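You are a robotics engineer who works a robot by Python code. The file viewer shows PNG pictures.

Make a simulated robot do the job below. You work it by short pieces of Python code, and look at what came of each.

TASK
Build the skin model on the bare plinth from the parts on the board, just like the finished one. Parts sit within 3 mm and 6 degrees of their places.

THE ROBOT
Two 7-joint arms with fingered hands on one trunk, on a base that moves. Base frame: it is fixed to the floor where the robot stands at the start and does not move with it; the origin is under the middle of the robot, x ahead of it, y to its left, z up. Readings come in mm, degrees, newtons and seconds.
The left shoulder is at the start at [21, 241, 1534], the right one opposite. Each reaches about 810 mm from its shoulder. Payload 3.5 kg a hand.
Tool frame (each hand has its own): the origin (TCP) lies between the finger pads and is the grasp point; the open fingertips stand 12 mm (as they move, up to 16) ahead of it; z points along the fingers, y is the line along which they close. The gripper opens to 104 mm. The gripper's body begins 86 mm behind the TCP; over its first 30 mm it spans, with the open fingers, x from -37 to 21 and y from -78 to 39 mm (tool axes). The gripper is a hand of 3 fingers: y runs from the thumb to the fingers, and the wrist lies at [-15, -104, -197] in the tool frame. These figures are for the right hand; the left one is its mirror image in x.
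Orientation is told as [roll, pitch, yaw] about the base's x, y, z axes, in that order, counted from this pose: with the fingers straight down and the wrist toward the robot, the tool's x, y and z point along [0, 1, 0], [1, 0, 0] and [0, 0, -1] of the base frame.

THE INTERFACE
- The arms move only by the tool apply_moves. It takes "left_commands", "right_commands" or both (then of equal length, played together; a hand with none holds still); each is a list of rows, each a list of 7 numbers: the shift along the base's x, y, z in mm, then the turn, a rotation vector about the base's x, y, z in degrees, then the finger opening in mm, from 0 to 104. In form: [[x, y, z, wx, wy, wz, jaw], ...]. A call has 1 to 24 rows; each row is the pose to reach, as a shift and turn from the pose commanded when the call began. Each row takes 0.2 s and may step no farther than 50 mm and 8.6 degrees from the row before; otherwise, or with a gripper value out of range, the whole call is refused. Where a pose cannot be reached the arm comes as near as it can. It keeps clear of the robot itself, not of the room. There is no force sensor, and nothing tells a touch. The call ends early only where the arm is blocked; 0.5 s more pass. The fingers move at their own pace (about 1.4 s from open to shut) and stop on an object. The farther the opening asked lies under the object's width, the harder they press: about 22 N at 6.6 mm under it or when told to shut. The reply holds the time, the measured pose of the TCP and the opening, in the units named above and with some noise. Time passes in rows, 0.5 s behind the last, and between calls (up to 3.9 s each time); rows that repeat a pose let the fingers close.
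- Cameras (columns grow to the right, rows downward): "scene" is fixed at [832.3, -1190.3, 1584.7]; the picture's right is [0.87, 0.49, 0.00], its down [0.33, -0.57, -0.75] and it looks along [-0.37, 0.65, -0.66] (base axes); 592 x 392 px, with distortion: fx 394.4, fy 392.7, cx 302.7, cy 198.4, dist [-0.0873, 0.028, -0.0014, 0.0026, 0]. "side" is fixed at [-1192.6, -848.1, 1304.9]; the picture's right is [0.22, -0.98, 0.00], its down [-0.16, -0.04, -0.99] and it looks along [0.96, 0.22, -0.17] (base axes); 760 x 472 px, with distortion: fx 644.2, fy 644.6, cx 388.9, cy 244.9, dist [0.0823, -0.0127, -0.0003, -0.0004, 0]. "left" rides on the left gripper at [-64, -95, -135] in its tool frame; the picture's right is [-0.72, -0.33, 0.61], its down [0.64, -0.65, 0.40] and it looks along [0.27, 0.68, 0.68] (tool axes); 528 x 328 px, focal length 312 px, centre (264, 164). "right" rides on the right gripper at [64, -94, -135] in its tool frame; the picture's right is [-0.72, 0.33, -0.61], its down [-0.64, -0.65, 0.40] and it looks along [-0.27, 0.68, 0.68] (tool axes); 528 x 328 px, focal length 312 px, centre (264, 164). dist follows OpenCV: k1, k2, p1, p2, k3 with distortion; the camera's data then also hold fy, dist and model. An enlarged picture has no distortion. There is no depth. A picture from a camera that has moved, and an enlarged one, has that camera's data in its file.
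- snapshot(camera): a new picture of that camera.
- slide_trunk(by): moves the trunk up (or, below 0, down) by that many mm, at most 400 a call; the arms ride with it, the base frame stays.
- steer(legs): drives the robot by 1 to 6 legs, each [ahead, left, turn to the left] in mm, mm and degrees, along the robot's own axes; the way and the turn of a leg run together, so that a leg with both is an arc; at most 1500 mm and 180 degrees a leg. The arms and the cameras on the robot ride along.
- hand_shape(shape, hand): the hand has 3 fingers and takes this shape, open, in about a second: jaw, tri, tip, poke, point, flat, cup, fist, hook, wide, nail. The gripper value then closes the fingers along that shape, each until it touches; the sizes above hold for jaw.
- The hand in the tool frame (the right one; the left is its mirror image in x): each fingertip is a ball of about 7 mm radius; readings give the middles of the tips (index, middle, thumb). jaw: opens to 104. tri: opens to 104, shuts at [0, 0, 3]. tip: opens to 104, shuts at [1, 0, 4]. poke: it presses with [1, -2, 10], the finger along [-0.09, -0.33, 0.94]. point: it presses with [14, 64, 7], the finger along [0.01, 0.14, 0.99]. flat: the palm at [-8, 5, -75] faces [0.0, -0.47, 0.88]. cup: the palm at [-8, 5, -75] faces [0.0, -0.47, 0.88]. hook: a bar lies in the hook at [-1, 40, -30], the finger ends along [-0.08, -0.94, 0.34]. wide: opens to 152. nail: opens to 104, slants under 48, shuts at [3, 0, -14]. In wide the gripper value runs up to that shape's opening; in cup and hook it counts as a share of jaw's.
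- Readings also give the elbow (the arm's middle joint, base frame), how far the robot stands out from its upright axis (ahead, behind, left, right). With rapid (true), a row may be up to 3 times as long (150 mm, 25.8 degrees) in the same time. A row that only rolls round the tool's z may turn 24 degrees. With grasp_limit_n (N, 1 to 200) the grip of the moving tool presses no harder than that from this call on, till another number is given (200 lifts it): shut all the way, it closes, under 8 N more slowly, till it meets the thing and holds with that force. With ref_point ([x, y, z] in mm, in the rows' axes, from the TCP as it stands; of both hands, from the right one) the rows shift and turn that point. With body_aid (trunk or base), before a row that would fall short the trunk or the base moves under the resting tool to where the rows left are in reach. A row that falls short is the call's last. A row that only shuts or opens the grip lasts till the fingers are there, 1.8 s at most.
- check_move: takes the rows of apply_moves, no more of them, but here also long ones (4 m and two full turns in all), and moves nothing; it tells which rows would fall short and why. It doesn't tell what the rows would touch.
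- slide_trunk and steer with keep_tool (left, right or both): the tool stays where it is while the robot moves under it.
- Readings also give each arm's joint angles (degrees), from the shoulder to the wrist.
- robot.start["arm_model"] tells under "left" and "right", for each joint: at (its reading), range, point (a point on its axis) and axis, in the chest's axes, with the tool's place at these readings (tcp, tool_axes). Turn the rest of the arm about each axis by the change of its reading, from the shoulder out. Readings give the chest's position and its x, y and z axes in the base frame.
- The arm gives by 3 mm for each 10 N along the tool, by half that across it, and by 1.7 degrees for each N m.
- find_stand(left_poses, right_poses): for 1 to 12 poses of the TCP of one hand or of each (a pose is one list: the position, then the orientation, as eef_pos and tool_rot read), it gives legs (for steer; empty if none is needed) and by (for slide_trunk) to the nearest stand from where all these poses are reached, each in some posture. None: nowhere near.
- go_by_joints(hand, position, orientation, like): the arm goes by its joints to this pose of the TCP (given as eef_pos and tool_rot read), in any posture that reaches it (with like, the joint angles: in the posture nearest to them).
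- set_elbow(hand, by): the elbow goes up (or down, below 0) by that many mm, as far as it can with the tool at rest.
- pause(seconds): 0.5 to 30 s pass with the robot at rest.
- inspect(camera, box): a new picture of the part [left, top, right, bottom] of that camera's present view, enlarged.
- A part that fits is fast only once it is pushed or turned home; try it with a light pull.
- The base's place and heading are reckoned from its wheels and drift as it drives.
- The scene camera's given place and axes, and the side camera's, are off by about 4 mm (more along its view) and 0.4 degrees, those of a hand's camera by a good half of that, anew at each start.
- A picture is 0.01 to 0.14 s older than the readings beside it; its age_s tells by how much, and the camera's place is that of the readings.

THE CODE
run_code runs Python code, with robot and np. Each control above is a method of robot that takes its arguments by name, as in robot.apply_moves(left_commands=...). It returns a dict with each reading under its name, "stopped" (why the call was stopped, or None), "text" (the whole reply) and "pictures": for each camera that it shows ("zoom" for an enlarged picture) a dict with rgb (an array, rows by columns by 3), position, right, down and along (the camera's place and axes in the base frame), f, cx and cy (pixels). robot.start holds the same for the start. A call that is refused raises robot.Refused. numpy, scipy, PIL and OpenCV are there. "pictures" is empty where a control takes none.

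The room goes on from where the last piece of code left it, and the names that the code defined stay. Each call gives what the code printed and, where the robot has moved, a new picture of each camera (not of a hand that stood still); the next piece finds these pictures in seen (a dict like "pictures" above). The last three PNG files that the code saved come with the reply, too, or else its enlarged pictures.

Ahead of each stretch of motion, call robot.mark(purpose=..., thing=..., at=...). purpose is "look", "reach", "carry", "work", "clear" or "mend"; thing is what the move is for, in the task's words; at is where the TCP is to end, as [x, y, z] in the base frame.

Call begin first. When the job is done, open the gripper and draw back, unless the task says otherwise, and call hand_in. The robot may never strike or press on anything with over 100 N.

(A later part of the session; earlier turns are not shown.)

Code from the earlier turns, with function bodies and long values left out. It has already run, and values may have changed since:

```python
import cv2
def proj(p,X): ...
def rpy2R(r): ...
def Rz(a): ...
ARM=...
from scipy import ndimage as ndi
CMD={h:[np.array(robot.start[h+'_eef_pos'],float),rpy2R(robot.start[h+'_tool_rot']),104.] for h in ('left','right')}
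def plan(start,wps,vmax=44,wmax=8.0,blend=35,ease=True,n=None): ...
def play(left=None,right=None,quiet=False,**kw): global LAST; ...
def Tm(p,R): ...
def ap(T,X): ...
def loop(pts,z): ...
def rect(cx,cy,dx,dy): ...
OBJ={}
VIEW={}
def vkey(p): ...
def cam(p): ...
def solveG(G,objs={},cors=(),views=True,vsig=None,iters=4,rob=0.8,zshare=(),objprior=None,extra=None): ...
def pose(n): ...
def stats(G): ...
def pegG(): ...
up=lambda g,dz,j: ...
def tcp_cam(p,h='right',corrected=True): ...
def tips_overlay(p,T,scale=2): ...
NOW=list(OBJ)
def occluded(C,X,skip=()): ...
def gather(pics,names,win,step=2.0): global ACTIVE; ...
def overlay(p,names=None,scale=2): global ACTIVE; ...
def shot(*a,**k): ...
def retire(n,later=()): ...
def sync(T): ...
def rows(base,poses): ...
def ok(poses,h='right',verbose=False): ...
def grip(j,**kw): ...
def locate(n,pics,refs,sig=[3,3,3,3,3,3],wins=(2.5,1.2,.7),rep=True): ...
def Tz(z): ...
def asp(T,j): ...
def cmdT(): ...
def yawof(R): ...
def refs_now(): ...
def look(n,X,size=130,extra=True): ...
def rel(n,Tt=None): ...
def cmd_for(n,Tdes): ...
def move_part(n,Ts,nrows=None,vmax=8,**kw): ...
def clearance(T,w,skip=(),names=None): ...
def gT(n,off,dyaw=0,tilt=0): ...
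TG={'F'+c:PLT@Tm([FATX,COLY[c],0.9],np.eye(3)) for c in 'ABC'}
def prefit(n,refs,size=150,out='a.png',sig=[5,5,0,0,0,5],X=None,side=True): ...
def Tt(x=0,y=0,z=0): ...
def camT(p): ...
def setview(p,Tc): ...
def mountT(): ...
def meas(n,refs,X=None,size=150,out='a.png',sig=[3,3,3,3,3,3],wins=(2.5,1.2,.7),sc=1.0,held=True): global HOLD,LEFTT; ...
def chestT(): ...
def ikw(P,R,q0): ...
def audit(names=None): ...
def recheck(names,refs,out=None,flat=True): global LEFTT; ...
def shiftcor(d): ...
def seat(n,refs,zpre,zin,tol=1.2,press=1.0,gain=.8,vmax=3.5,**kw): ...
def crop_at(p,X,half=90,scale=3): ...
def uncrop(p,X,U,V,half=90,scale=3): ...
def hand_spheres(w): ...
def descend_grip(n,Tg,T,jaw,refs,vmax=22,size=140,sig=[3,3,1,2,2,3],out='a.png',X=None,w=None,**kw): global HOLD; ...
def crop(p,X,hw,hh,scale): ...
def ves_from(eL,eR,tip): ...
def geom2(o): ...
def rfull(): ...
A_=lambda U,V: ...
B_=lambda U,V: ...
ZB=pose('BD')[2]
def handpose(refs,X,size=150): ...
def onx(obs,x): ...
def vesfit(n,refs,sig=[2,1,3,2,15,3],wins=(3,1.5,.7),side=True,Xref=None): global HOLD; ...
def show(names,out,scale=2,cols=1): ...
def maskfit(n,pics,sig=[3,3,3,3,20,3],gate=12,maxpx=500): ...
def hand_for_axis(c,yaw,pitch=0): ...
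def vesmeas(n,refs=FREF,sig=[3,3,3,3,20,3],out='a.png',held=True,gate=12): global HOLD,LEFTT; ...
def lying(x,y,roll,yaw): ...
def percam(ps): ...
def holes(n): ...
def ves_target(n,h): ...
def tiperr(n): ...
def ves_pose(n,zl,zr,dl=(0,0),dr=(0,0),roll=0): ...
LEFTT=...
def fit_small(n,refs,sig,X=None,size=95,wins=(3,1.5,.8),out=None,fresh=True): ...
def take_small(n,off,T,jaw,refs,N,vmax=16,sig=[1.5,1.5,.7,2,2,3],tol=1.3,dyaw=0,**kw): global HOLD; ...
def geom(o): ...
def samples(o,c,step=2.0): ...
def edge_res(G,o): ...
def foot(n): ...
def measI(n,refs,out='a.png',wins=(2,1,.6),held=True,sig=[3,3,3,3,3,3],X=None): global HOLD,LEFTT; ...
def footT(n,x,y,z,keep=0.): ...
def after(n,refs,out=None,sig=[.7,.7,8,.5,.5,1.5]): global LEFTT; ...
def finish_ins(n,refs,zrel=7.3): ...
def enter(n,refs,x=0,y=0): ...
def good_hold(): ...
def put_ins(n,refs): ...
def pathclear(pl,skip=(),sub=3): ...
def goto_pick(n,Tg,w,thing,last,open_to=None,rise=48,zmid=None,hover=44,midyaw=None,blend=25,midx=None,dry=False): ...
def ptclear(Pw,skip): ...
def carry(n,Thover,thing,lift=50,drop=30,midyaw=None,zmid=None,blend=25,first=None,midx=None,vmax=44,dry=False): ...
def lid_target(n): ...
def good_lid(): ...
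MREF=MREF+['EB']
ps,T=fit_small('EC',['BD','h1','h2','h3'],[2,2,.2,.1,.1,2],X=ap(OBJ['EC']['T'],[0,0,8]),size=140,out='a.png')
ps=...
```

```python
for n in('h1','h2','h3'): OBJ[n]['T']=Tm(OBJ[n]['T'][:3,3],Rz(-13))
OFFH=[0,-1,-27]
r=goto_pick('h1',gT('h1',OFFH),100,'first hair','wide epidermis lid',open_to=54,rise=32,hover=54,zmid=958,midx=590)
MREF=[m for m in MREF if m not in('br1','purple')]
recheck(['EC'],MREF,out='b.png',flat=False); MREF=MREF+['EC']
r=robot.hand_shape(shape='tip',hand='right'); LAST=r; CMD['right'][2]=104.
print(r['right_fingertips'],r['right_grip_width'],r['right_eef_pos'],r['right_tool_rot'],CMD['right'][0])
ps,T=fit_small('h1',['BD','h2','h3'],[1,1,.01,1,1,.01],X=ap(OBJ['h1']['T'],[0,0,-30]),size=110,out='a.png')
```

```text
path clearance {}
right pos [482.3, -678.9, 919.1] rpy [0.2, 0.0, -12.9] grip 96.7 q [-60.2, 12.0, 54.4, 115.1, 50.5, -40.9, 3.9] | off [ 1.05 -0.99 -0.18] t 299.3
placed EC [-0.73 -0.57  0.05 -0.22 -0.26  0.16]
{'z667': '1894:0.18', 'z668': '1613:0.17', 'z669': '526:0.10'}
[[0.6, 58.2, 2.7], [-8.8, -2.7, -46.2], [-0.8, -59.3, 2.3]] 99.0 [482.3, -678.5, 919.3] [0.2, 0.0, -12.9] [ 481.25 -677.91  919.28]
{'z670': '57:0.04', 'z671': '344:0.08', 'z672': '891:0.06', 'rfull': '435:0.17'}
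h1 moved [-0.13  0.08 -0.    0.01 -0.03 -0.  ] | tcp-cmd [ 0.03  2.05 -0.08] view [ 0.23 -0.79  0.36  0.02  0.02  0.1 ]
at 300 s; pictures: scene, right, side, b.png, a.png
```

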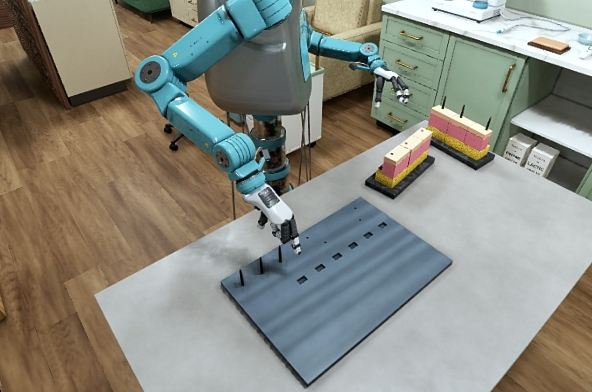

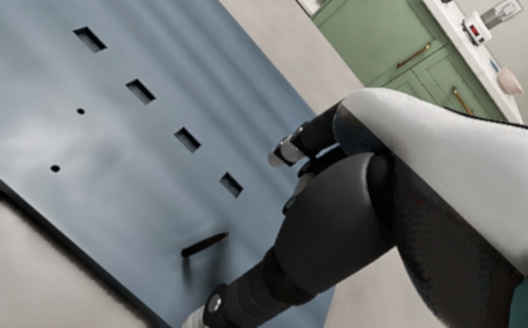

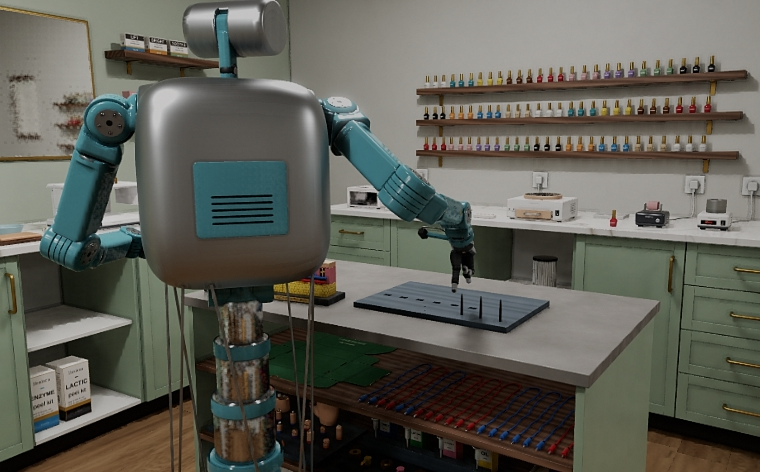

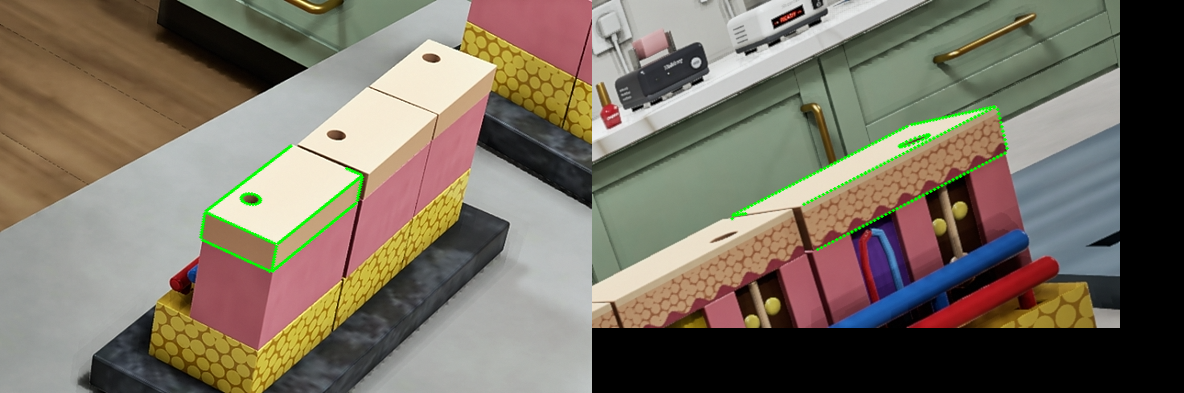

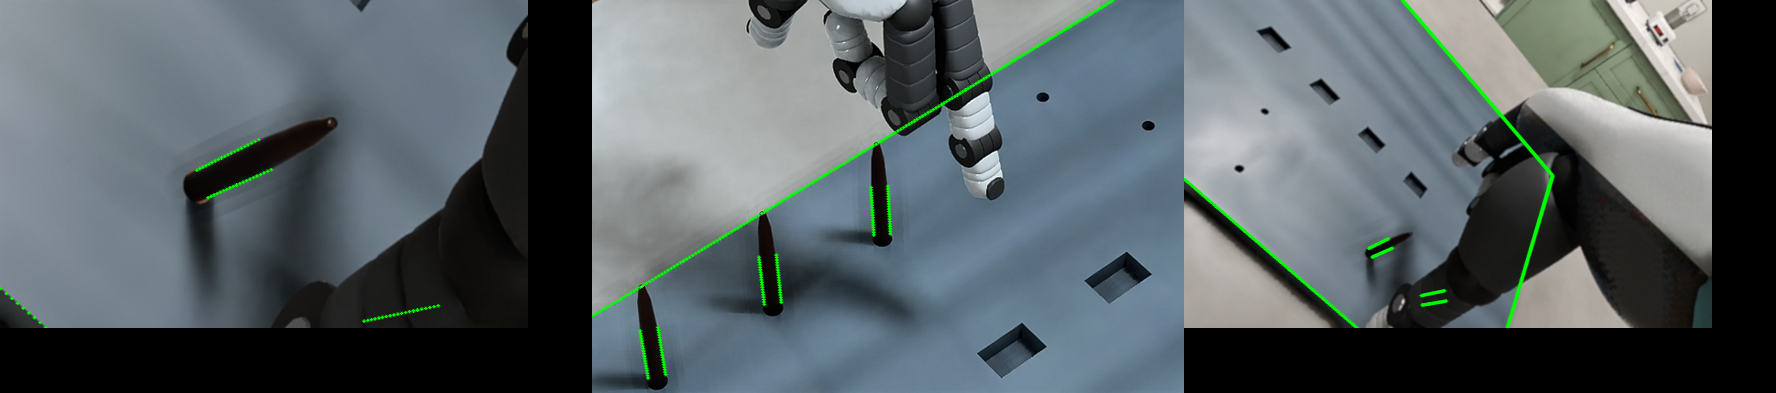

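```python
Xc=ap(T,[-9,8,-30]); ps=[shot('scene',Xc,110),shot('side',Xc,110),shot('left',Xc,110)]
ims=[]
for p in ps:
    im=cv2.resize(np.asarray(p['rgb']).astype(np.uint8),None,fx=1.0,fy=1.0); c=cam(p)
    if p['cam']=='left': setview(p,LEFTT); c=cam(p)
    for y in range(-20,51,10):
        for z in range(-60,11,10):
            u=proj(c,ap(T,[-10,y,z])); cv2.circle(im,(int(u[0]),int(u[1])),2,(255,0,0) if y==0 else (0,255,0) if z!=0 else (0,0,255),-1)
    ims.append(im)
show(ims,'a.png',1,3)
```

```text
at 300 s; pictures: a.png
```

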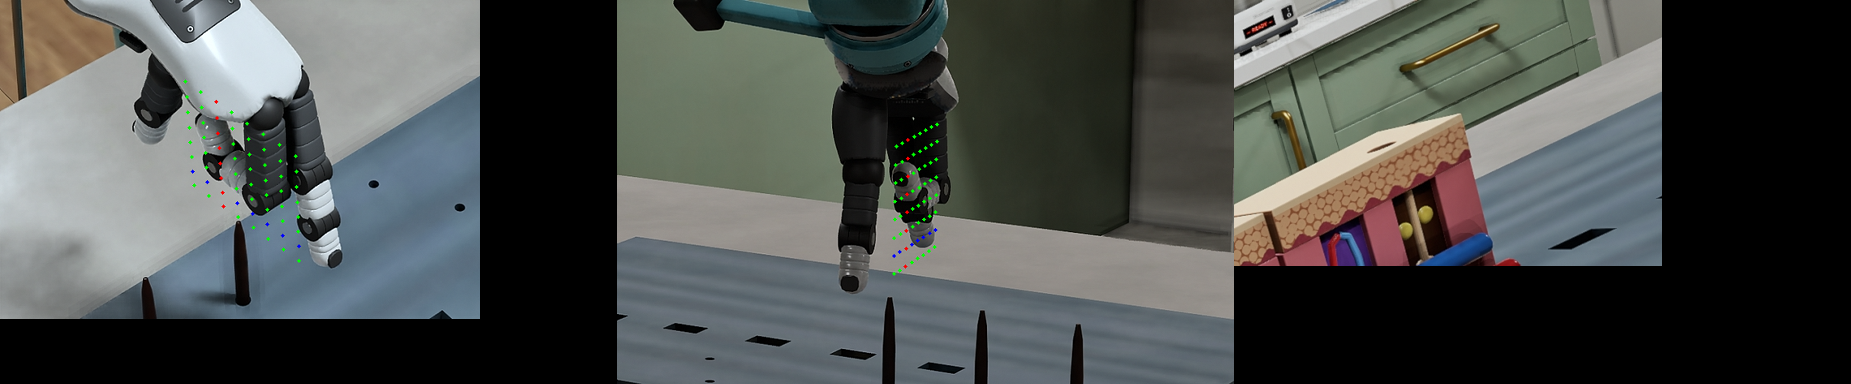

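```python
RH=rpy2R([14,0,-13]); BALL=np.array([0.5,-0.3,6.3])
def hairT(n,dz=0):
    P=ap(OBJ[n]['T'],[0,0,-33])+[0,0,dz]; return Tm(P-RH@BALL,RH)
print(np.round(RH.T@[0,0,1],2))
Tg=hairT('h1'); D=np.linalg.inv(T)@cmdT(); Tc=Tg@D
pl=plan(CMD['right'],[asp(Tz(26)@Tc,44),asp(Tc,22)],vmax=10,wmax=4.5,blend=8)
print(len(pl),[round(p[2]) for p in pl],ok(pl))
r=play(right=pl); print(r['right_fingertips'])
ps,T=fit_small('h1',['BD','h2','h3'],[.3,.3,.01,.5,.5,.01],X=ap(OBJ['h1']['T'],[0,0,-30]),size=80)
print('tcp-want',T[:3,3]-Tg[:3,3],'hair in tool',ap(np.linalg.inv(T),ap(OBJ['h1']['T'],[0,0,-33])))
Xh=ap(OBJ['h1']['T'],[0,0,-25]); pz=[shot('right',Xh,80),shot('scene',Xh,100),shot('side',Xh,100)]
ims=[]
for p in pz:
    im=overlay(p,['h1'],1.0); c=cam(p)
    for t in (r['right_fingertips'][0],r['right_fingertips'][2]):
        W=ap(T,np.array(t)+[0,0,3]); u=proj(c,W); rad=7*c['f']/((W-c['position'])@c['along']); cv2.circle(im,(int(u[0]),int(u[1])),int(rad),(255,0,0),1)
    ims.append(im)
show(ims,'a.png',1,3)
```

```text
[ 0.24  0.   -0.97]
8 [98, 82, 65, 49, 39, 32, 25, 22] True
right pos [482.0, -680.3, 863.9] rpy [13.7, 0.1, -13.3] grip 21.3 q [-52.8, 13.4, 53.7, 95.6, 79.4, -38.5, -22.2] | off [ 0.82  0.59 -0.97] t 302.3
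[[1.4, 13.8, 3.5], [-9.2, -3.9, -47.9], [0.1, -18.1, 2.1]]
{'z676': '50:0.16', 'z677': '322:0.03', 'z678': '836:0.06', 'rfull': '361:0.20'}
h1 moved [-0.9  -0.41  0.   -0.19  1.65 -0.  ] | tcp-cmd [ 0.58 -0.28 -0.73] view [ 0.71  2.37  1.02  0.24 -0.02 -0.15]
tcp-want [ 0.56 -2.29 -1.13] hair in tool [ 2.16 -3.11  5.51]
at 302 s; pictures: scene, right, side, a.png
```

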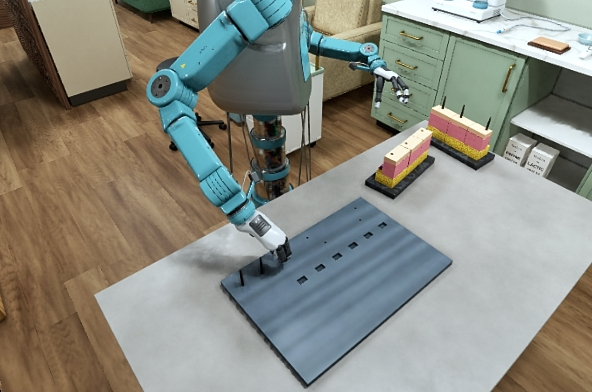

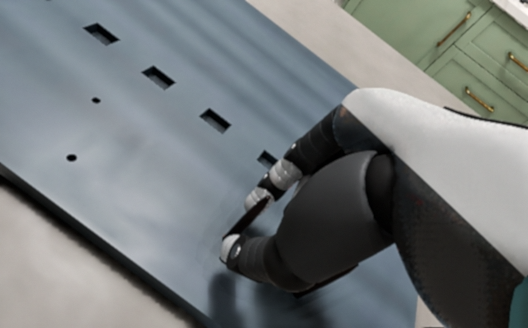

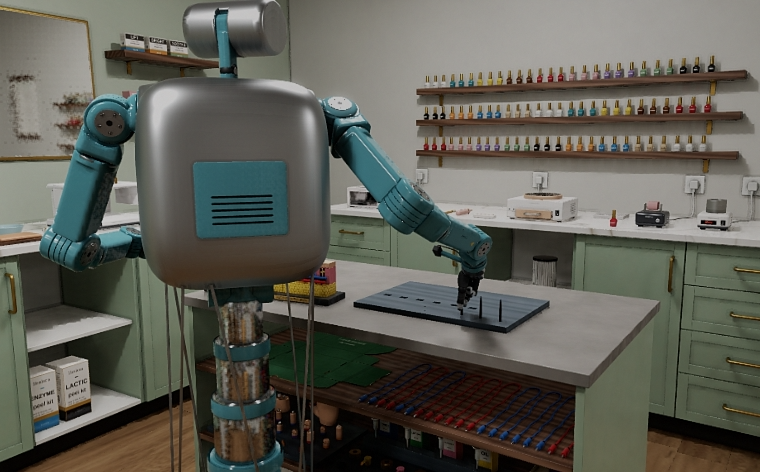

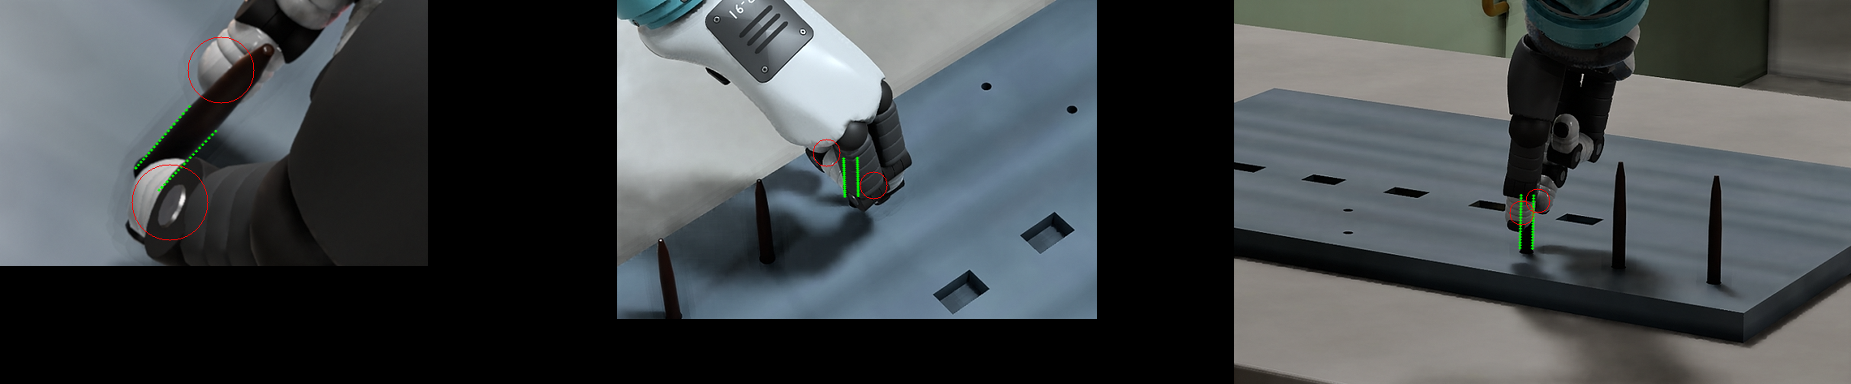

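```python
OBJ['h1']['T']=Tm([481.35,-676.85,892.3],Rz(-13))
PKC=np.array([(653.9,-435.7),(634.1,-488.5),(614.4,-541.1),(594.9,-593.8),(575.2,-646.5),(555.6,-699.2)])
def mkPK(d,w):
    Tp=OBJ['PK']['T'] if 'PK' in OBJ else Tm([*PKC.mean(0),ZB],Rz(-20.45)); E=[]
    for k in range(6): E+=loop(rect(0,(k-2.5)*56.27,d,w),0)
    OBJ['PK']=dict(name='PK',kind='board',T=Tp,E=np.array(E,float).reshape(-1,2,3),Bx=np.zeros((0,2,3)),Cy=[],col='any')
mkPK(15.2,23.2); NOW.append('PK') if 'PK' not in NOW else None
sc_=[shot('scene',[*PKC[1],ZB],160),shot('scene',[*PKC[4],ZB],160)]
for d,w in((15.2,23.2),(15.6,23.6),(16,24),(16.4,24.4)):
    mkPK(d,w); T0=OBJ['PK']['T'].copy()
    for win in(1.5,.8): G=gather(sc_,['PK'],win,1.5); solveG(G,{'PK':[1,1,.01,.01,.01,.3]},objprior={'PK':T0})
    print(d,w,pose('PK'),np.mean(np.abs(np.concatenate([g['r']/g['sc'] for g in G]))))
show([overlay(p,['PK'],1.2) for p in sc_],'a.png',1,2)
```

```text
15.2 23.2 [ 604.76 -567.51  832.68   -0.      0.    -20.45] 0.07669736085246616
15.6 23.6 [ 604.75 -567.52  832.68   -0.     -0.    -20.45] 0.15646610704671993
16 24 [ 604.68 -567.53  832.68   -0.     -0.    -20.41] 0.32543857797497344
16.4 24.4 [ 604.34 -567.68  832.68   -0.     -0.    -20.38] 0.49063968458655255
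at 302 s; pictures: a.png
```

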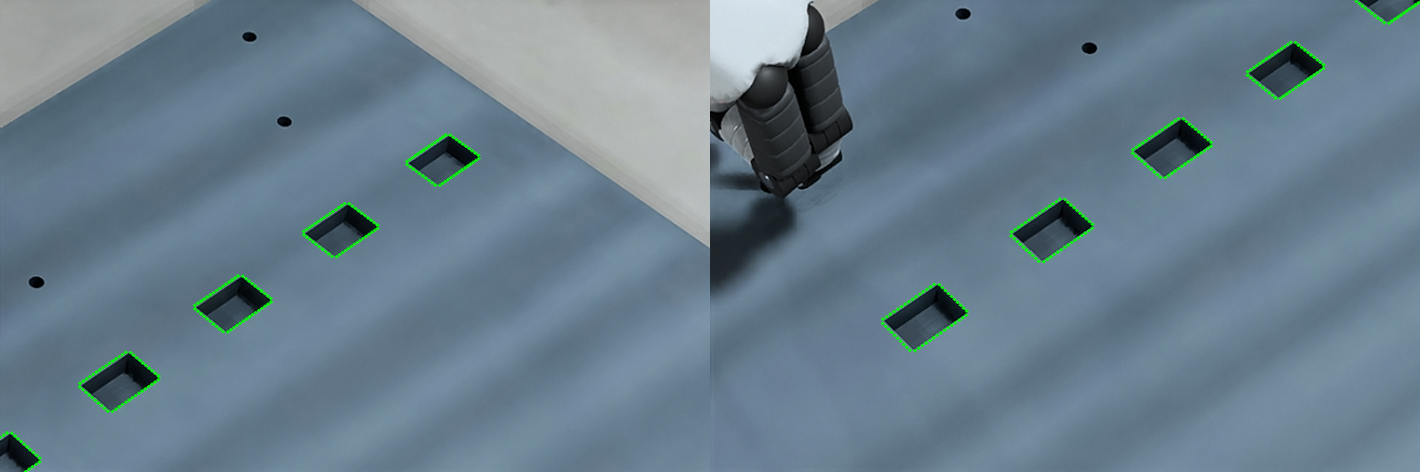

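```python
mkPK(15.2,23.2); OBJ['PK']['T']=Tm([604.76,-567.51,ZB],Rz(-20.45))
for camn in('side','scene'):
    p=shot(camn,ap(OBJ['h3']['T'],[0,0,-30]),80); c=cam(p); im=np.asarray(p['rgb'],np.float32).mean(2); s_=''
    for z in(1,0,-1,-2,-4,-6,-9,-12,-15,-18,-21,-24,-28,-34,-42,-50):
        W=ap(OBJ['h3']['T'],[0,0,z]); sd=np.cross([0,0,1],W-c['position']); sd/=np.linalg.norm(sd); t=np.arange(-7,7,.05)
        uv=proj(c,W+t[:,None]*sd); v=ndi.map_coordinates(im,[uv[:,1]-.5,uv[:,0]-.5],order=1); bg=(v[:15].mean()+v[-15:].mean())/2; m=v<(bg+min(v.min(),30))/2
        s_+=' %d:%.2f(%.2f)'%(z,m.sum()*.025,t[m].mean() if m.any() else 0)
    print(camn,s_)
```

```text
side  1:0.00(0.00) 0:0.00(0.00) -1:0.00(0.00) -2:1.25(-0.03) -4:1.55(0.02) -6:1.88(-0.00) -9:2.43(0.05) -12:2.62(0.05) -15:2.73(0.05) -18:2.83(0.05) -21:3.00(0.02) -24:3.12(0.05) -28:3.28(0.05) -34:3.38(0.05) -42:3.40(0.07) -50:3.40(0.02)
scene  1:0.00(0.00) 0:0.00(0.00) -1:0.58(0.00) -2:0.65(-0.07) -4:1.45(-0.03) -6:1.73(-0.00) -9:2.20(-0.08) -12:2.50(-0.08) -15:2.62(-0.00) -18:2.75(-0.03) -21:2.93(-0.05) -24:3.05(-0.08) -28:3.25(-0.03) -34:3.33(-0.05) -42:3.35(0.02) -50:3.35(0.02)
at 302 s; pictures: 1791_zoom.png, 1793_zoom.png
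```

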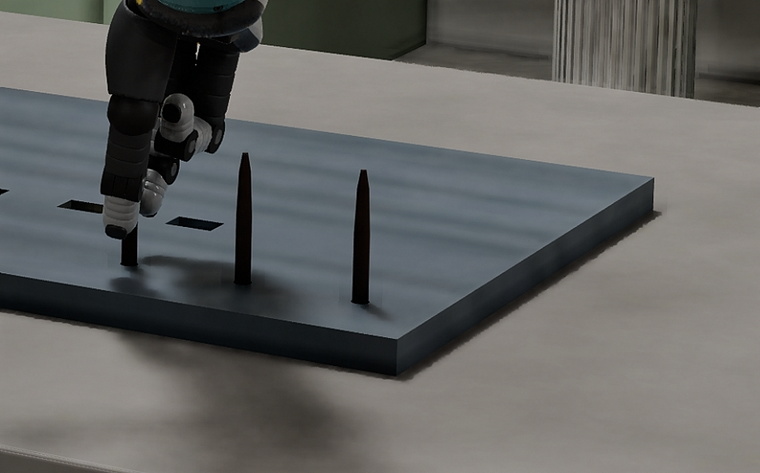

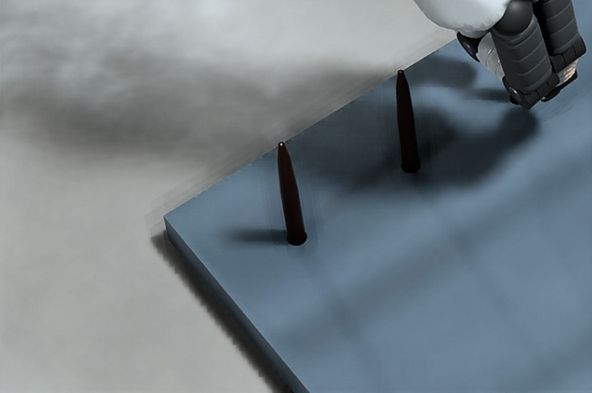

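```python
HP=np.array([(-200,3.45),(-29,3.45),(-22.5,3.16),(-16.5,2.9),(-10.5,2.66),(-7.5,2.45),(-2.5,1.6),(-.5,1.25)])
_samples2=samples
def samples(o,c,step=2.0):
    if o['kind']!='hair' or not o.get('prof'): return _samples2(o,c,step)
    cl=ap(np.linalg.inv(o['T']),c['position']); X=[];Tn=[]; pv=np.arctan2(cl[1],cl[0]); vh=np.hypot(*cl[:2]); L=o['L']
    for z in np.arange(-L+o.get('ch',0)+1.2,-2,step):
        r=np.interp(z,*HP.T); dr=np.interp(z+.5,*HP.T)-np.interp(z-.5,*HP.T); a=np.arccos(np.clip((r+dr*(cl[2]-z))/vh,-1,1))
        for sg in(-1,1):
            e=np.array([np.cos(pv+sg*a),np.sin(pv+sg*a),0]); X.append(r*e+[0,0,z]); t=dr*e+[0,0,1]; Tn.append(t/np.linalg.norm(t))
    if o.get('bottom'):
        for a in np.radians(np.arange(-50,51,12.5)):
            a=a+pv+(0 if cl[2]>-L else np.pi); rb=o.get('rb',3.45); X.append([rb*np.cos(a),rb*np.sin(a),-L]); Tn.append([-np.sin(a),np.cos(a),0])
    if o.get('tip',True):
        for a in np.radians((-25,0,25)):
            v=(cl-[0,0,-1.2])/np.linalg.norm(cl-[0,0,-1.2]); up=np.array([0,0,1.])-v*v[2]; up/=np.linalg.norm(up); sd=np.cross(v,up)
            X.append(np.array([0,0,-1.2])+1.25*(up*np.cos(a)+sd*np.sin(a))); Tn.append(-up*np.sin(a)+sd*np.cos(a))
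    X=np.array(X,float);Tn=np.array(Tn,float); W=ap(o['T'],X)
    vis=~occluded(c['position'],W,skip=(o['name'],))&(((W-c['position'])@c['along'])>30)&(W[:,2]>ZB+1.5)
    if o.get('hand') is not None:   # hide what the fingers cover
        S=o['hand']; d=W-c['position']; ln=np.linalg.norm(d,axis=1); d/=ln[:,None]
        for s in S:
            w=s[:3]-c['position']; t=d@w; vis&=~((np.linalg.norm(w-t[:,None]*d,axis=1)<s[3]+.8)&(t<ln+3))
    return X[vis],Tn[vis]
def tip_spheres(T,tips):
    ix,md,th=[np.array(t,float)+[0,0,3] for t in tips]; S=[]
    def chain(pts,rs):
        for (a,b),(ra,rb) in zip(zip(pts,pts[1:]),zip(rs,rs[1:])):
            for t in np.linspace(0,1,6): S.append([*ap(T,np.array(a)+(np.array(b)-a)*t),ra+(rb-ra)*t])
    chain([ix,ix+[1,13,-14],np.array([6,35,-28]),np.array([8,25,-70])],[7,8.5,9.5,11])
    chain([th,th+[0,-7,-21],np.array([0,-25,-50]),np.array([0,-35,-90])],[7.5,10,13,24])
    chain([md,np.array([-10,0,-20]),np.array([-11,30,-15]),np.array([-12,25,-70])],[7,9,10,11])
    return np.array(S)
for n in('h1','h2','h3'):
    OBJ[n]['T'][2,3]=890.8; OBJ[n].update(prof=True,L=58); geom(OBJ[n])
def hairT(n,dz=0):
    P=ap(OBJ[n]['T'],[0,0,-32])+[0,0,dz]; return Tm(P-RH@BALL,RH)
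def fit_hand(n,refs=('PK',),out='a.png',sig=None):
    Xh=ap(OBJ[n]['T'],[0,0,-28]); f=rfull(); ps=[shot('right',Xh,70),f,shot('right',[*PKC[3 if n=='h1' else 4 if n=='h2' else 5],ZB],190),shot('side',Xh,100),shot('scene',Xh,100)]
    VIEW[vkey(f)]=np.zeros(6); T0=OBJ[n]['T'].copy()
    for win in(3,1.5,.8): solveG(gather(ps[1:3],list(refs),win,1.2),rob=min(win,1.5))
    Gr=gather(ps[1:3],list(refs),.8,1.2); stats(Gr)
    for win in(2.5,1.2,.6):
        OBJ[n]['hand']=tip_spheres(tcp_cam(f),LAST['right_fingertips'])
        G=gather([ps[0],ps[3]],[n],win,1.0); solveG(G+Gr,{n:sig} if sig else {},rob=min(win,1.5),objprior={n:T0})
    stats(G); T=tcp_cam(f); Ti=np.linalg.inv(T)
    print('view',VIEW[vkey(f)],'tcp-cmd',T[:3,3]-CMD['right'][0],'hair in tool',ap(Ti,ap(OBJ[n]['T'],[0,0,-32])),'hair',pose(n))
    if out:
        ims=[]
        for p in (ps[0],ps[2],ps[3]):
            im=overlay(p,[n]+list(refs),1.0); c=cam(p)
            for t in (LAST['right_fingertips'][0],LAST['right_fingertips'][2]):
                W=ap(T,np.array(t)+[0,0,3]); u=proj(c,W); rad=7*c['f']/((W-c['position'])@c['along']); cv2.circle(im,(int(u[0]),int(u[1])),int(rad),(255,0,0),1)
            ims.append(im)
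        show(ims,out,1,3)
    return ps,T
ps,T=fit_hand('h1')
```

```text
Traceback (most recent call last):
  File "code155", line 57, in <module>
    ps,T=fit_hand('h1')
         ~~~~~~~~^^^^^^
  File "code155", line 42, in fit_hand
    Gr=gather(ps[1:3],list(refs),.8,1.2); stats(Gr)
                                          ~~~~~^^^^
  File "code28", line 82, in stats
    for g in G: by.setdefault(g['p']['name'],[]).append(g['r']/g['sc'])
                                                        ~^^^^^
KeyError: 'r'
at 302 s; pictures: 1798_zoom.png, 1800_zoom.png, 1802_zoom.png
```

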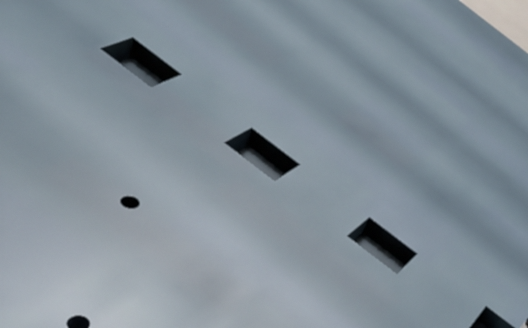

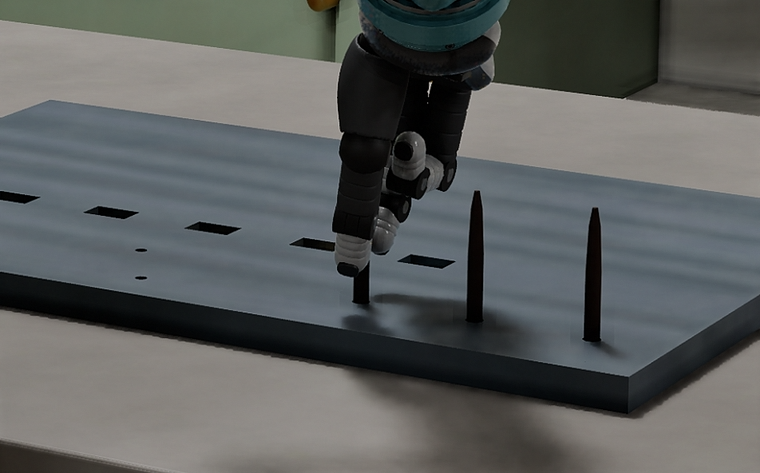

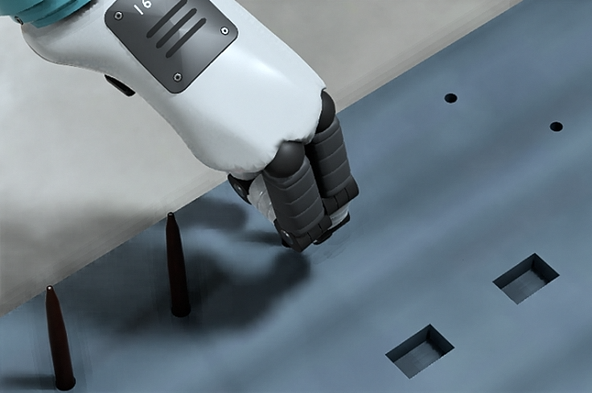

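```python
def fit_hand(n,refs=('PK',),out='a.png',sig=None):
    Xh=ap(OBJ[n]['T'],[0,0,-28]); f=rfull(); ps=[shot('right',Xh,70),f,shot('right',[*PKC[3 if n=='h1' else 4],ZB],190),shot('side',Xh,100),shot('scene',Xh,100)]
    VIEW[vkey(f)]=np.zeros(6); T0=OBJ[n]['T'].copy()
    for win in(3,1.5,.8): solveG(gather(ps[1:3],list(refs),win,1.2),rob=min(win,1.5))
    Gr=gather(ps[1:3],list(refs),.8,1.2)
    for win in(2.5,1.2,.6):
        OBJ[n]['hand']=tip_spheres(tcp_cam(f),LAST['right_fingertips'])
        G=gather([ps[0],ps[3]],[n],win,1.0); solveG(G+Gr,{n:sig} if sig else {},rob=min(win,1.5),objprior={n:T0})
    stats(G+Gr); T=tcp_cam(f); Ti=np.linalg.inv(T)
    print('view',VIEW[vkey(f)],'tcp-cmd',T[:3,3]-CMD['right'][0],'hair in tool',ap(Ti,ap(OBJ[n]['T'],[0,0,-32])),'hair',pose(n))
    if out:
        ims=[]
        for p in (ps[0],ps[2],ps[3]):
            im=overlay(p,[n]+list(refs),1.0); c=cam(p)
            for t in (LAST['right_fingertips'][0],LAST['right_fingertips'][2]):
                W=ap(T,np.array(t)+[0,0,3]); u=proj(c,W); rad=7*c['f']/((W-c['position'])@c['along']); cv2.circle(im,(int(u[0]),int(u[1])),int(rad),(255,0,0),1)
            ims.append(im)
        show(ims,out,1,3)
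    return ps,T
ps,T=fit_hand('h1')
```

```text
{'z690': '91:0.03', 'z692': '27:0.19', 'rfull': '224:0.39', 'z691': '188:0.14'}
view [-0.49  1.24 -0.08  0.08  0.05  0.01] tcp-cmd [0.18 1.23 0.02] hair in tool [ 1.21 -0.66  6.57] hair [ 481.35 -676.85  890.8     0.      0.    -13.  ]
at 302 s; pictures: a.png
```

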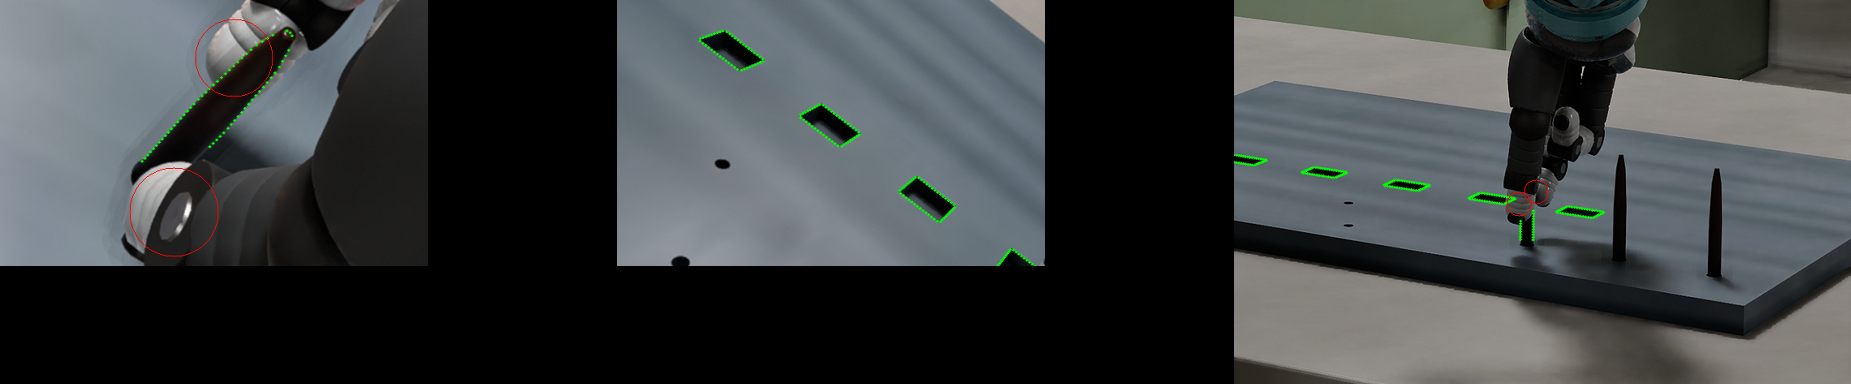

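```python
ims=[]
for p,k,hw in ((ps[3],7,55),(ps[0],2.2,175)):
    c=cam(p); u0=proj(c,ap(T,[0,0,4])); x0,y0=int(u0[0]-hw),int(u0[1]-hw); A=np.asarray(p['rgb']).astype(np.uint8); A=np.pad(A,((200,200),(200,200),(0,0)))
    im=cv2.resize(A[y0+200:y0+200+2*hw,x0+200:x0+200+2*hw],None,fx=k,fy=k,interpolation=cv2.INTER_CUBIC); im=np.clip((im/255.)**.6*255,0,255).astype(np.uint8)
    for t in (LAST['right_fingertips'][0],LAST['right_fingertips'][2]):
        W=ap(T,np.array(t)+[0,0,3]); u=(proj(c,W)-[x0,y0])*k; rad=7*c['f']/((W-c['position'])@c['along'])*k; cv2.circle(im,(int(u[0]),int(u[1])),int(rad),(255,0,0),1); print(rad/7,'px/mm')
    ims.append(im)
show(ims,'a.png',1,2)
```

```text
15.617478421271363 px/mm
15.884286510220365 px/mm
15.28555945868942 px/mm
17.357374228586917 px/mm
at 302 s; pictures: a.png
```

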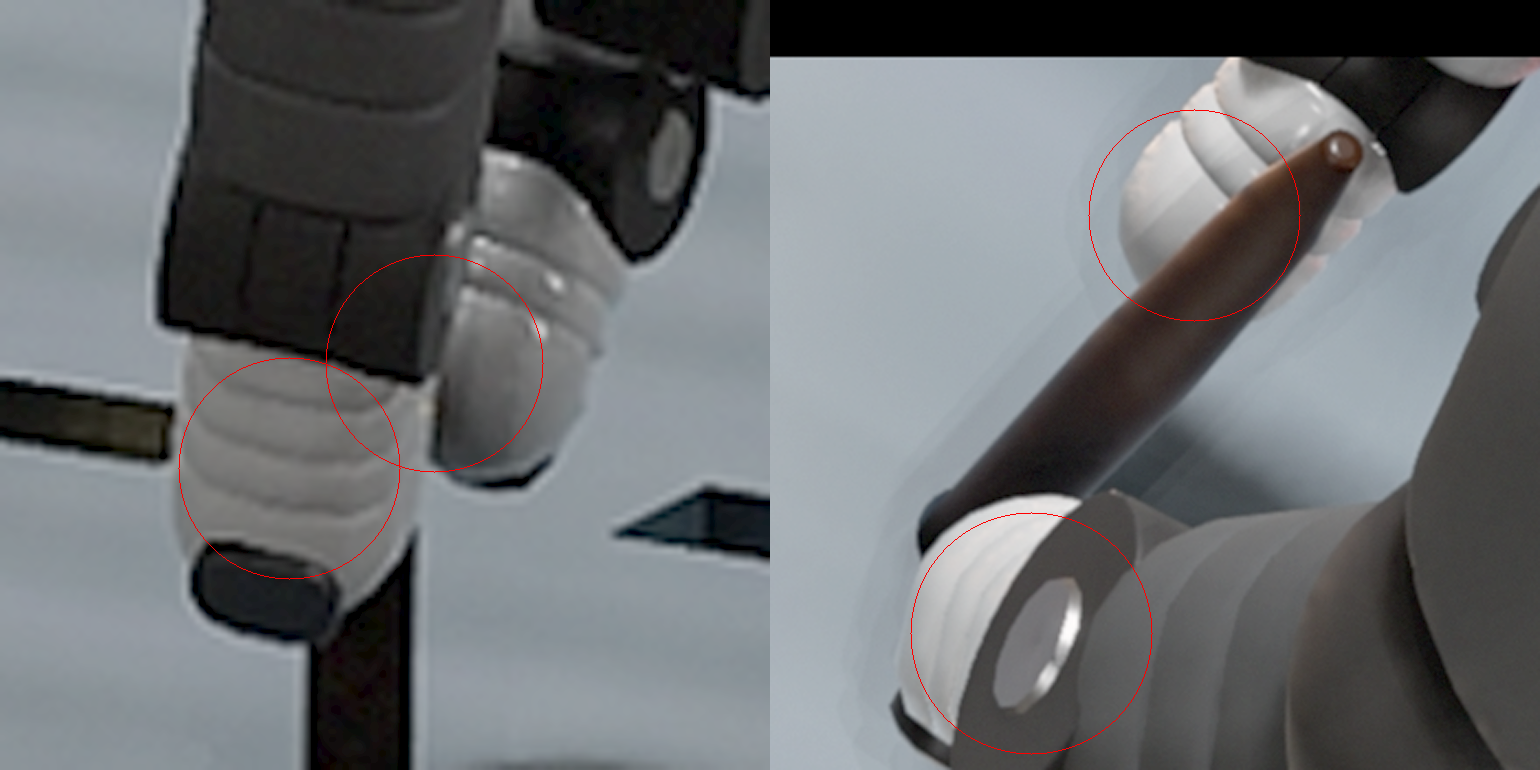

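```python
BALL=np.array([-0.2,-0.8,6.5])
e=ap(np.linalg.inv(T),ap(OBJ['h1']['T'],[0,0,-32]))-BALL; print(e)
c0=CMD['right']; P1=c0[0]+c0[1]@e*.9
r=play(right=[[P1,c0[1],18],[P1,c0[1],0]],grasp_limit_n=4); print(r['right_fingertips'])
ps,T=fit_hand('h1',sig=[2,2,.5,3,3,.01])
HOLD=np.linalg.inv(T)@OBJ['h1']['T']
```

```text
[1.41 0.14 0.07]
right pos [482.9, -679.5, 864.9] rpy [13.7, 0.1, -13.4] grip 2.7 q [-52.8, 13.3, 53.6, 95.9, 79.0, -38.5, -21.7] | off [ 1.31  0.2  -0.21] t 304.1
[[0.6, 7.1, 3.6], [-9.3, -4.3, -51.6], [-0.1, -9.5, 2.7]]
{'z694': '46:0.06', 'z696': '33:0.03', 'rfull': '221:0.37', 'z695': '190:0.14'}
view [-0.97  1.84 -0.66  0.11  0.1   0.03] tcp-cmd [-0.22  1.57  0.48] hair in tool [-0.37  0.37  6.5 ] hair [ 483.31 -677.24  891.17   -0.25    2.34  -13.01]
at 304 s; pictures: scene, right, side, a.png
```

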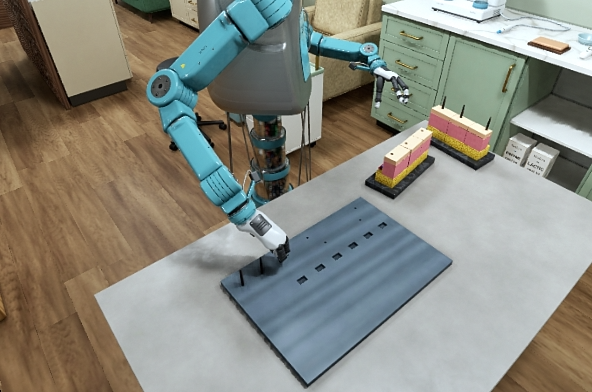

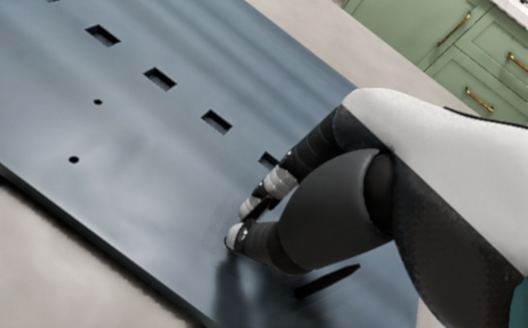

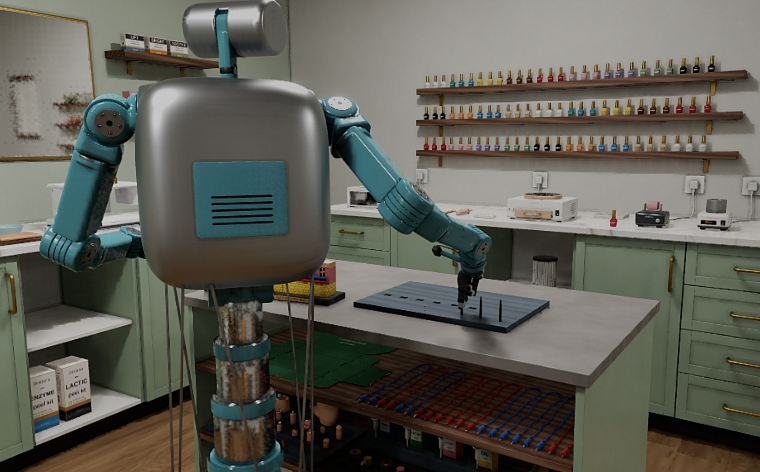

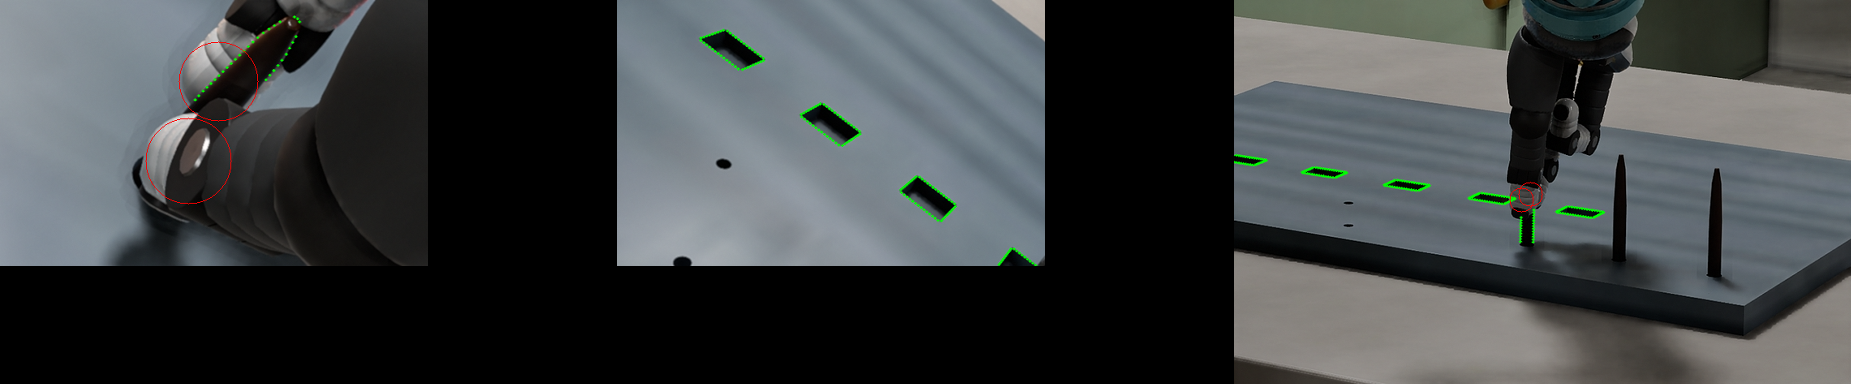

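```python
HOLES={'h1':('EA','br3'),'h2':('EB','br2'),'h3':('EC','br1')}
for n,(e_,b_) in HOLES.items():
    pl_=ap(OBJ[e_]['T'],[-9.55,OBJ[e_]['hy'],16]); print(n,pl_,OBJ[b_]['T'][:3,3]-pl_)
    TG[n]=Tm(pl_+[0,0,45],Rz(-13))
robot.mark(purpose='carry',thing='first hair',at=(TG['h1']@np.linalg.inv(HOLD))[:3,3].tolist())
c0=CMD['right']; r=play(right=[[c0[0]+[0,0,z],c0[1],0] for z in(3,9,17,26,32)]); print(r['right_fingertips'])
OBJ['h1']['T']=Tz(32)@OBJ['h1']['T']
Xh=ap(OBJ['h1']['T'],[0,0,-45]); pz=[shot('right',Xh,80),shot('scene',Xh,90),shot('side',Xh,90)]
show([np.asarray(p['rgb']) for p in pz],'a.png',1,3)
```

```text
h1 [636.05 -84.66 936.98] [-0.1  -0.1  -7.51]
h2 [ 616.27 -180.16  937.1 ] [-0.36  0.38 -7.75]
h3 [ 598.24 -254.57  937.12] [ 1.11  0.48 -7.74]
right pos [482.2, -678.0, 895.6] rpy [13.7, 0.1, -13.3] grip 1.2 q [-56.5, 13.2, 56.2, 101.7, 78.1, -40.5, -16.6] | off [ 0.61  1.7  -1.51] t 305.6
[[0.6, 7.1, 3.6], [-8.5, -3.7, -54.7], [-0.1, -9.5, 2.7]]
at 306 s; pictures: scene, right, side, a.png
```

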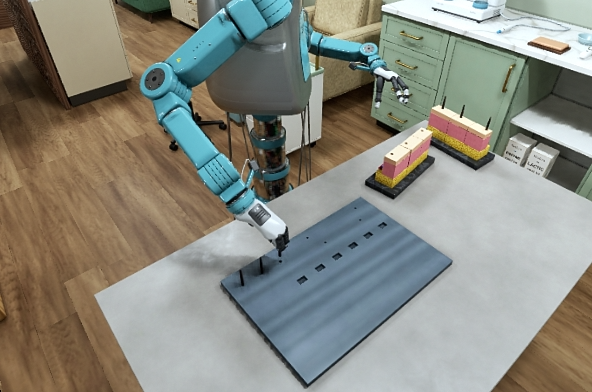

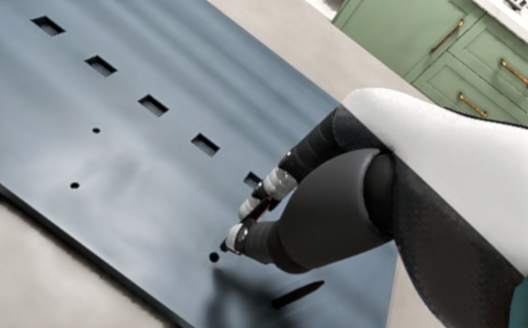

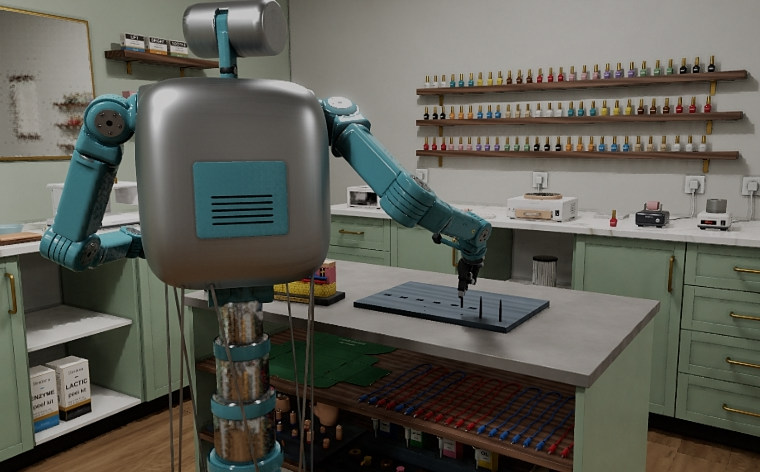

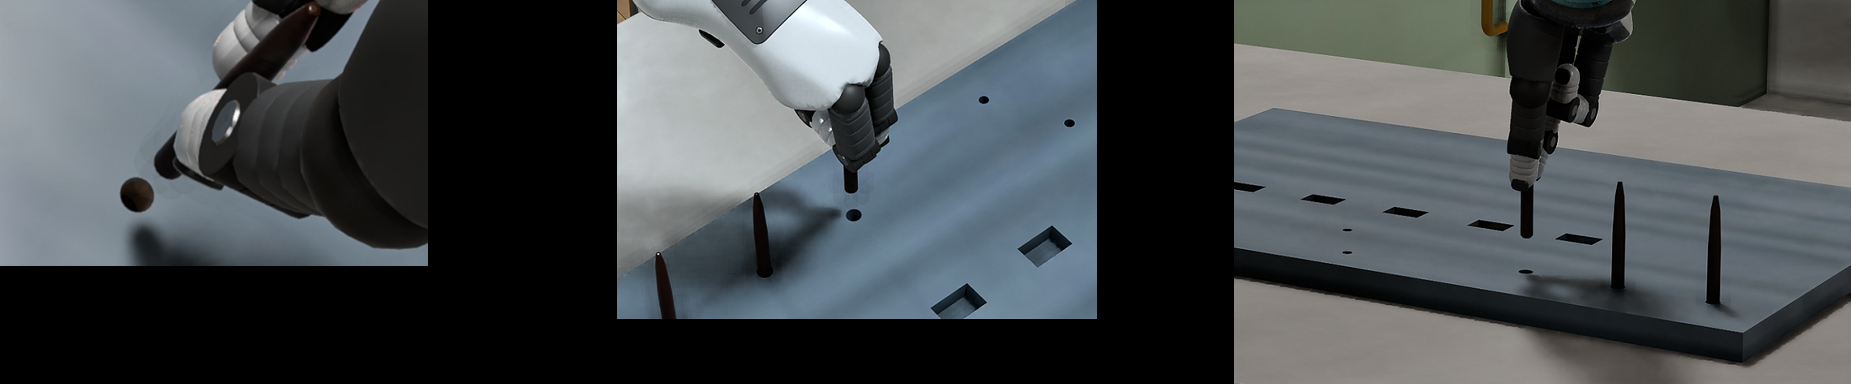

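```python
o=OBJ['h1']; o.update(L=66); geom(o)
f=rfull(); VIEW[vkey(f)]=np.zeros(6); pk=shot('right',[*PKC[3],ZB],190)
for win in(3,1.5,.8): solveG(gather([f,pk],['PK'],win,1.2),rob=min(win,1.5))
Gr=gather([f,pk],['PK'],.8,1.2); T=tcp_cam(f); o['T']=T@HOLD; T0=o['T'].copy(); o['hand']=tip_spheres(T,LAST['right_fingertips'])
pz[0]=shot('right',ap(o['T'],[0,0,-30]),80)
for win in(2.5,1.2,.6):
    G=gather(pz,['h1'],win,1.0); C=solveG(G+Gr,{'h1':[2,2,2,4,4,.01]},rob=min(win,1.5),objprior={'h1':T0})
stats(G); print(pose('h1'),C['o','h1'],ap(np.linalg.inv(T),ap(o['T'],[0,0,-32])))
p=pz[2]; c=cam(p); im=np.asarray(p['rgb'],np.float32).mean(2); s_=''
for z in np.arange(-64,-73,-.5):
    W=ap(o['T'],[0,0,z]); sd=np.cross([0,0,1],W-c['position']); sd/=np.linalg.norm(sd); t=np.arange(-7,7,.05)
    uv=proj(c,W+t[:,None]*sd); v=ndi.map_coordinates(im,[uv[:,1]-.5,uv[:,0]-.5],order=1); bg=(v[:15].mean()+v[-15:].mean())/2; m=v<(bg+min(v.min(),30))/2
    s_+=' %.1f:%.2f'%(z,m.sum()*.025)
print(s_)
ims=[]
for p,k,hw in ((pz[2],10,30),(pz[1],7.5,40),(pz[0],3,100)):
    c=cam(p); u0=proj(c,ap(o['T'],[0,0,-68])); x0,y0=int(u0[0]-hw),int(u0[1]-hw); A=np.pad(np.asarray(p['rgb']).astype(np.uint8),((200,200),(200,200),(0,0)))
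    im=cv2.resize(A[y0+200:y0+200+2*hw,x0+200:x0+200+2*hw],None,fx=k,fy=k,interpolation=cv2.INTER_CUBIC); ims.append(np.clip((im/255.)**.6*255,0,255).astype(np.uint8))
show(ims,'a.png',1,3)
```

```text
{'z702': '52:0.03', 'z699': '9:0.03', 'z700': '48:0.08'}
[ 482.02 -676.63  922.97   -0.48    0.76  -12.94] [0.5  0.26 0.67 0.27 0.5  0.01] [-0.03 -0.11  6.13]
 -64.0:3.38 -64.5:3.40 -65.0:3.40 -65.5:3.40 -66.0:3.38 -66.5:3.38 -67.0:3.38 -67.5:3.40 -68.0:3.40 -68.5:3.40 -69.0:3.38 -69.5:3.18 -70.0:2.75 -70.5:2.30 -71.0:1.65 -71.5:0.00 -72.0:0.00 -72.5:0.00
at 306 s; pictures: a.png
```

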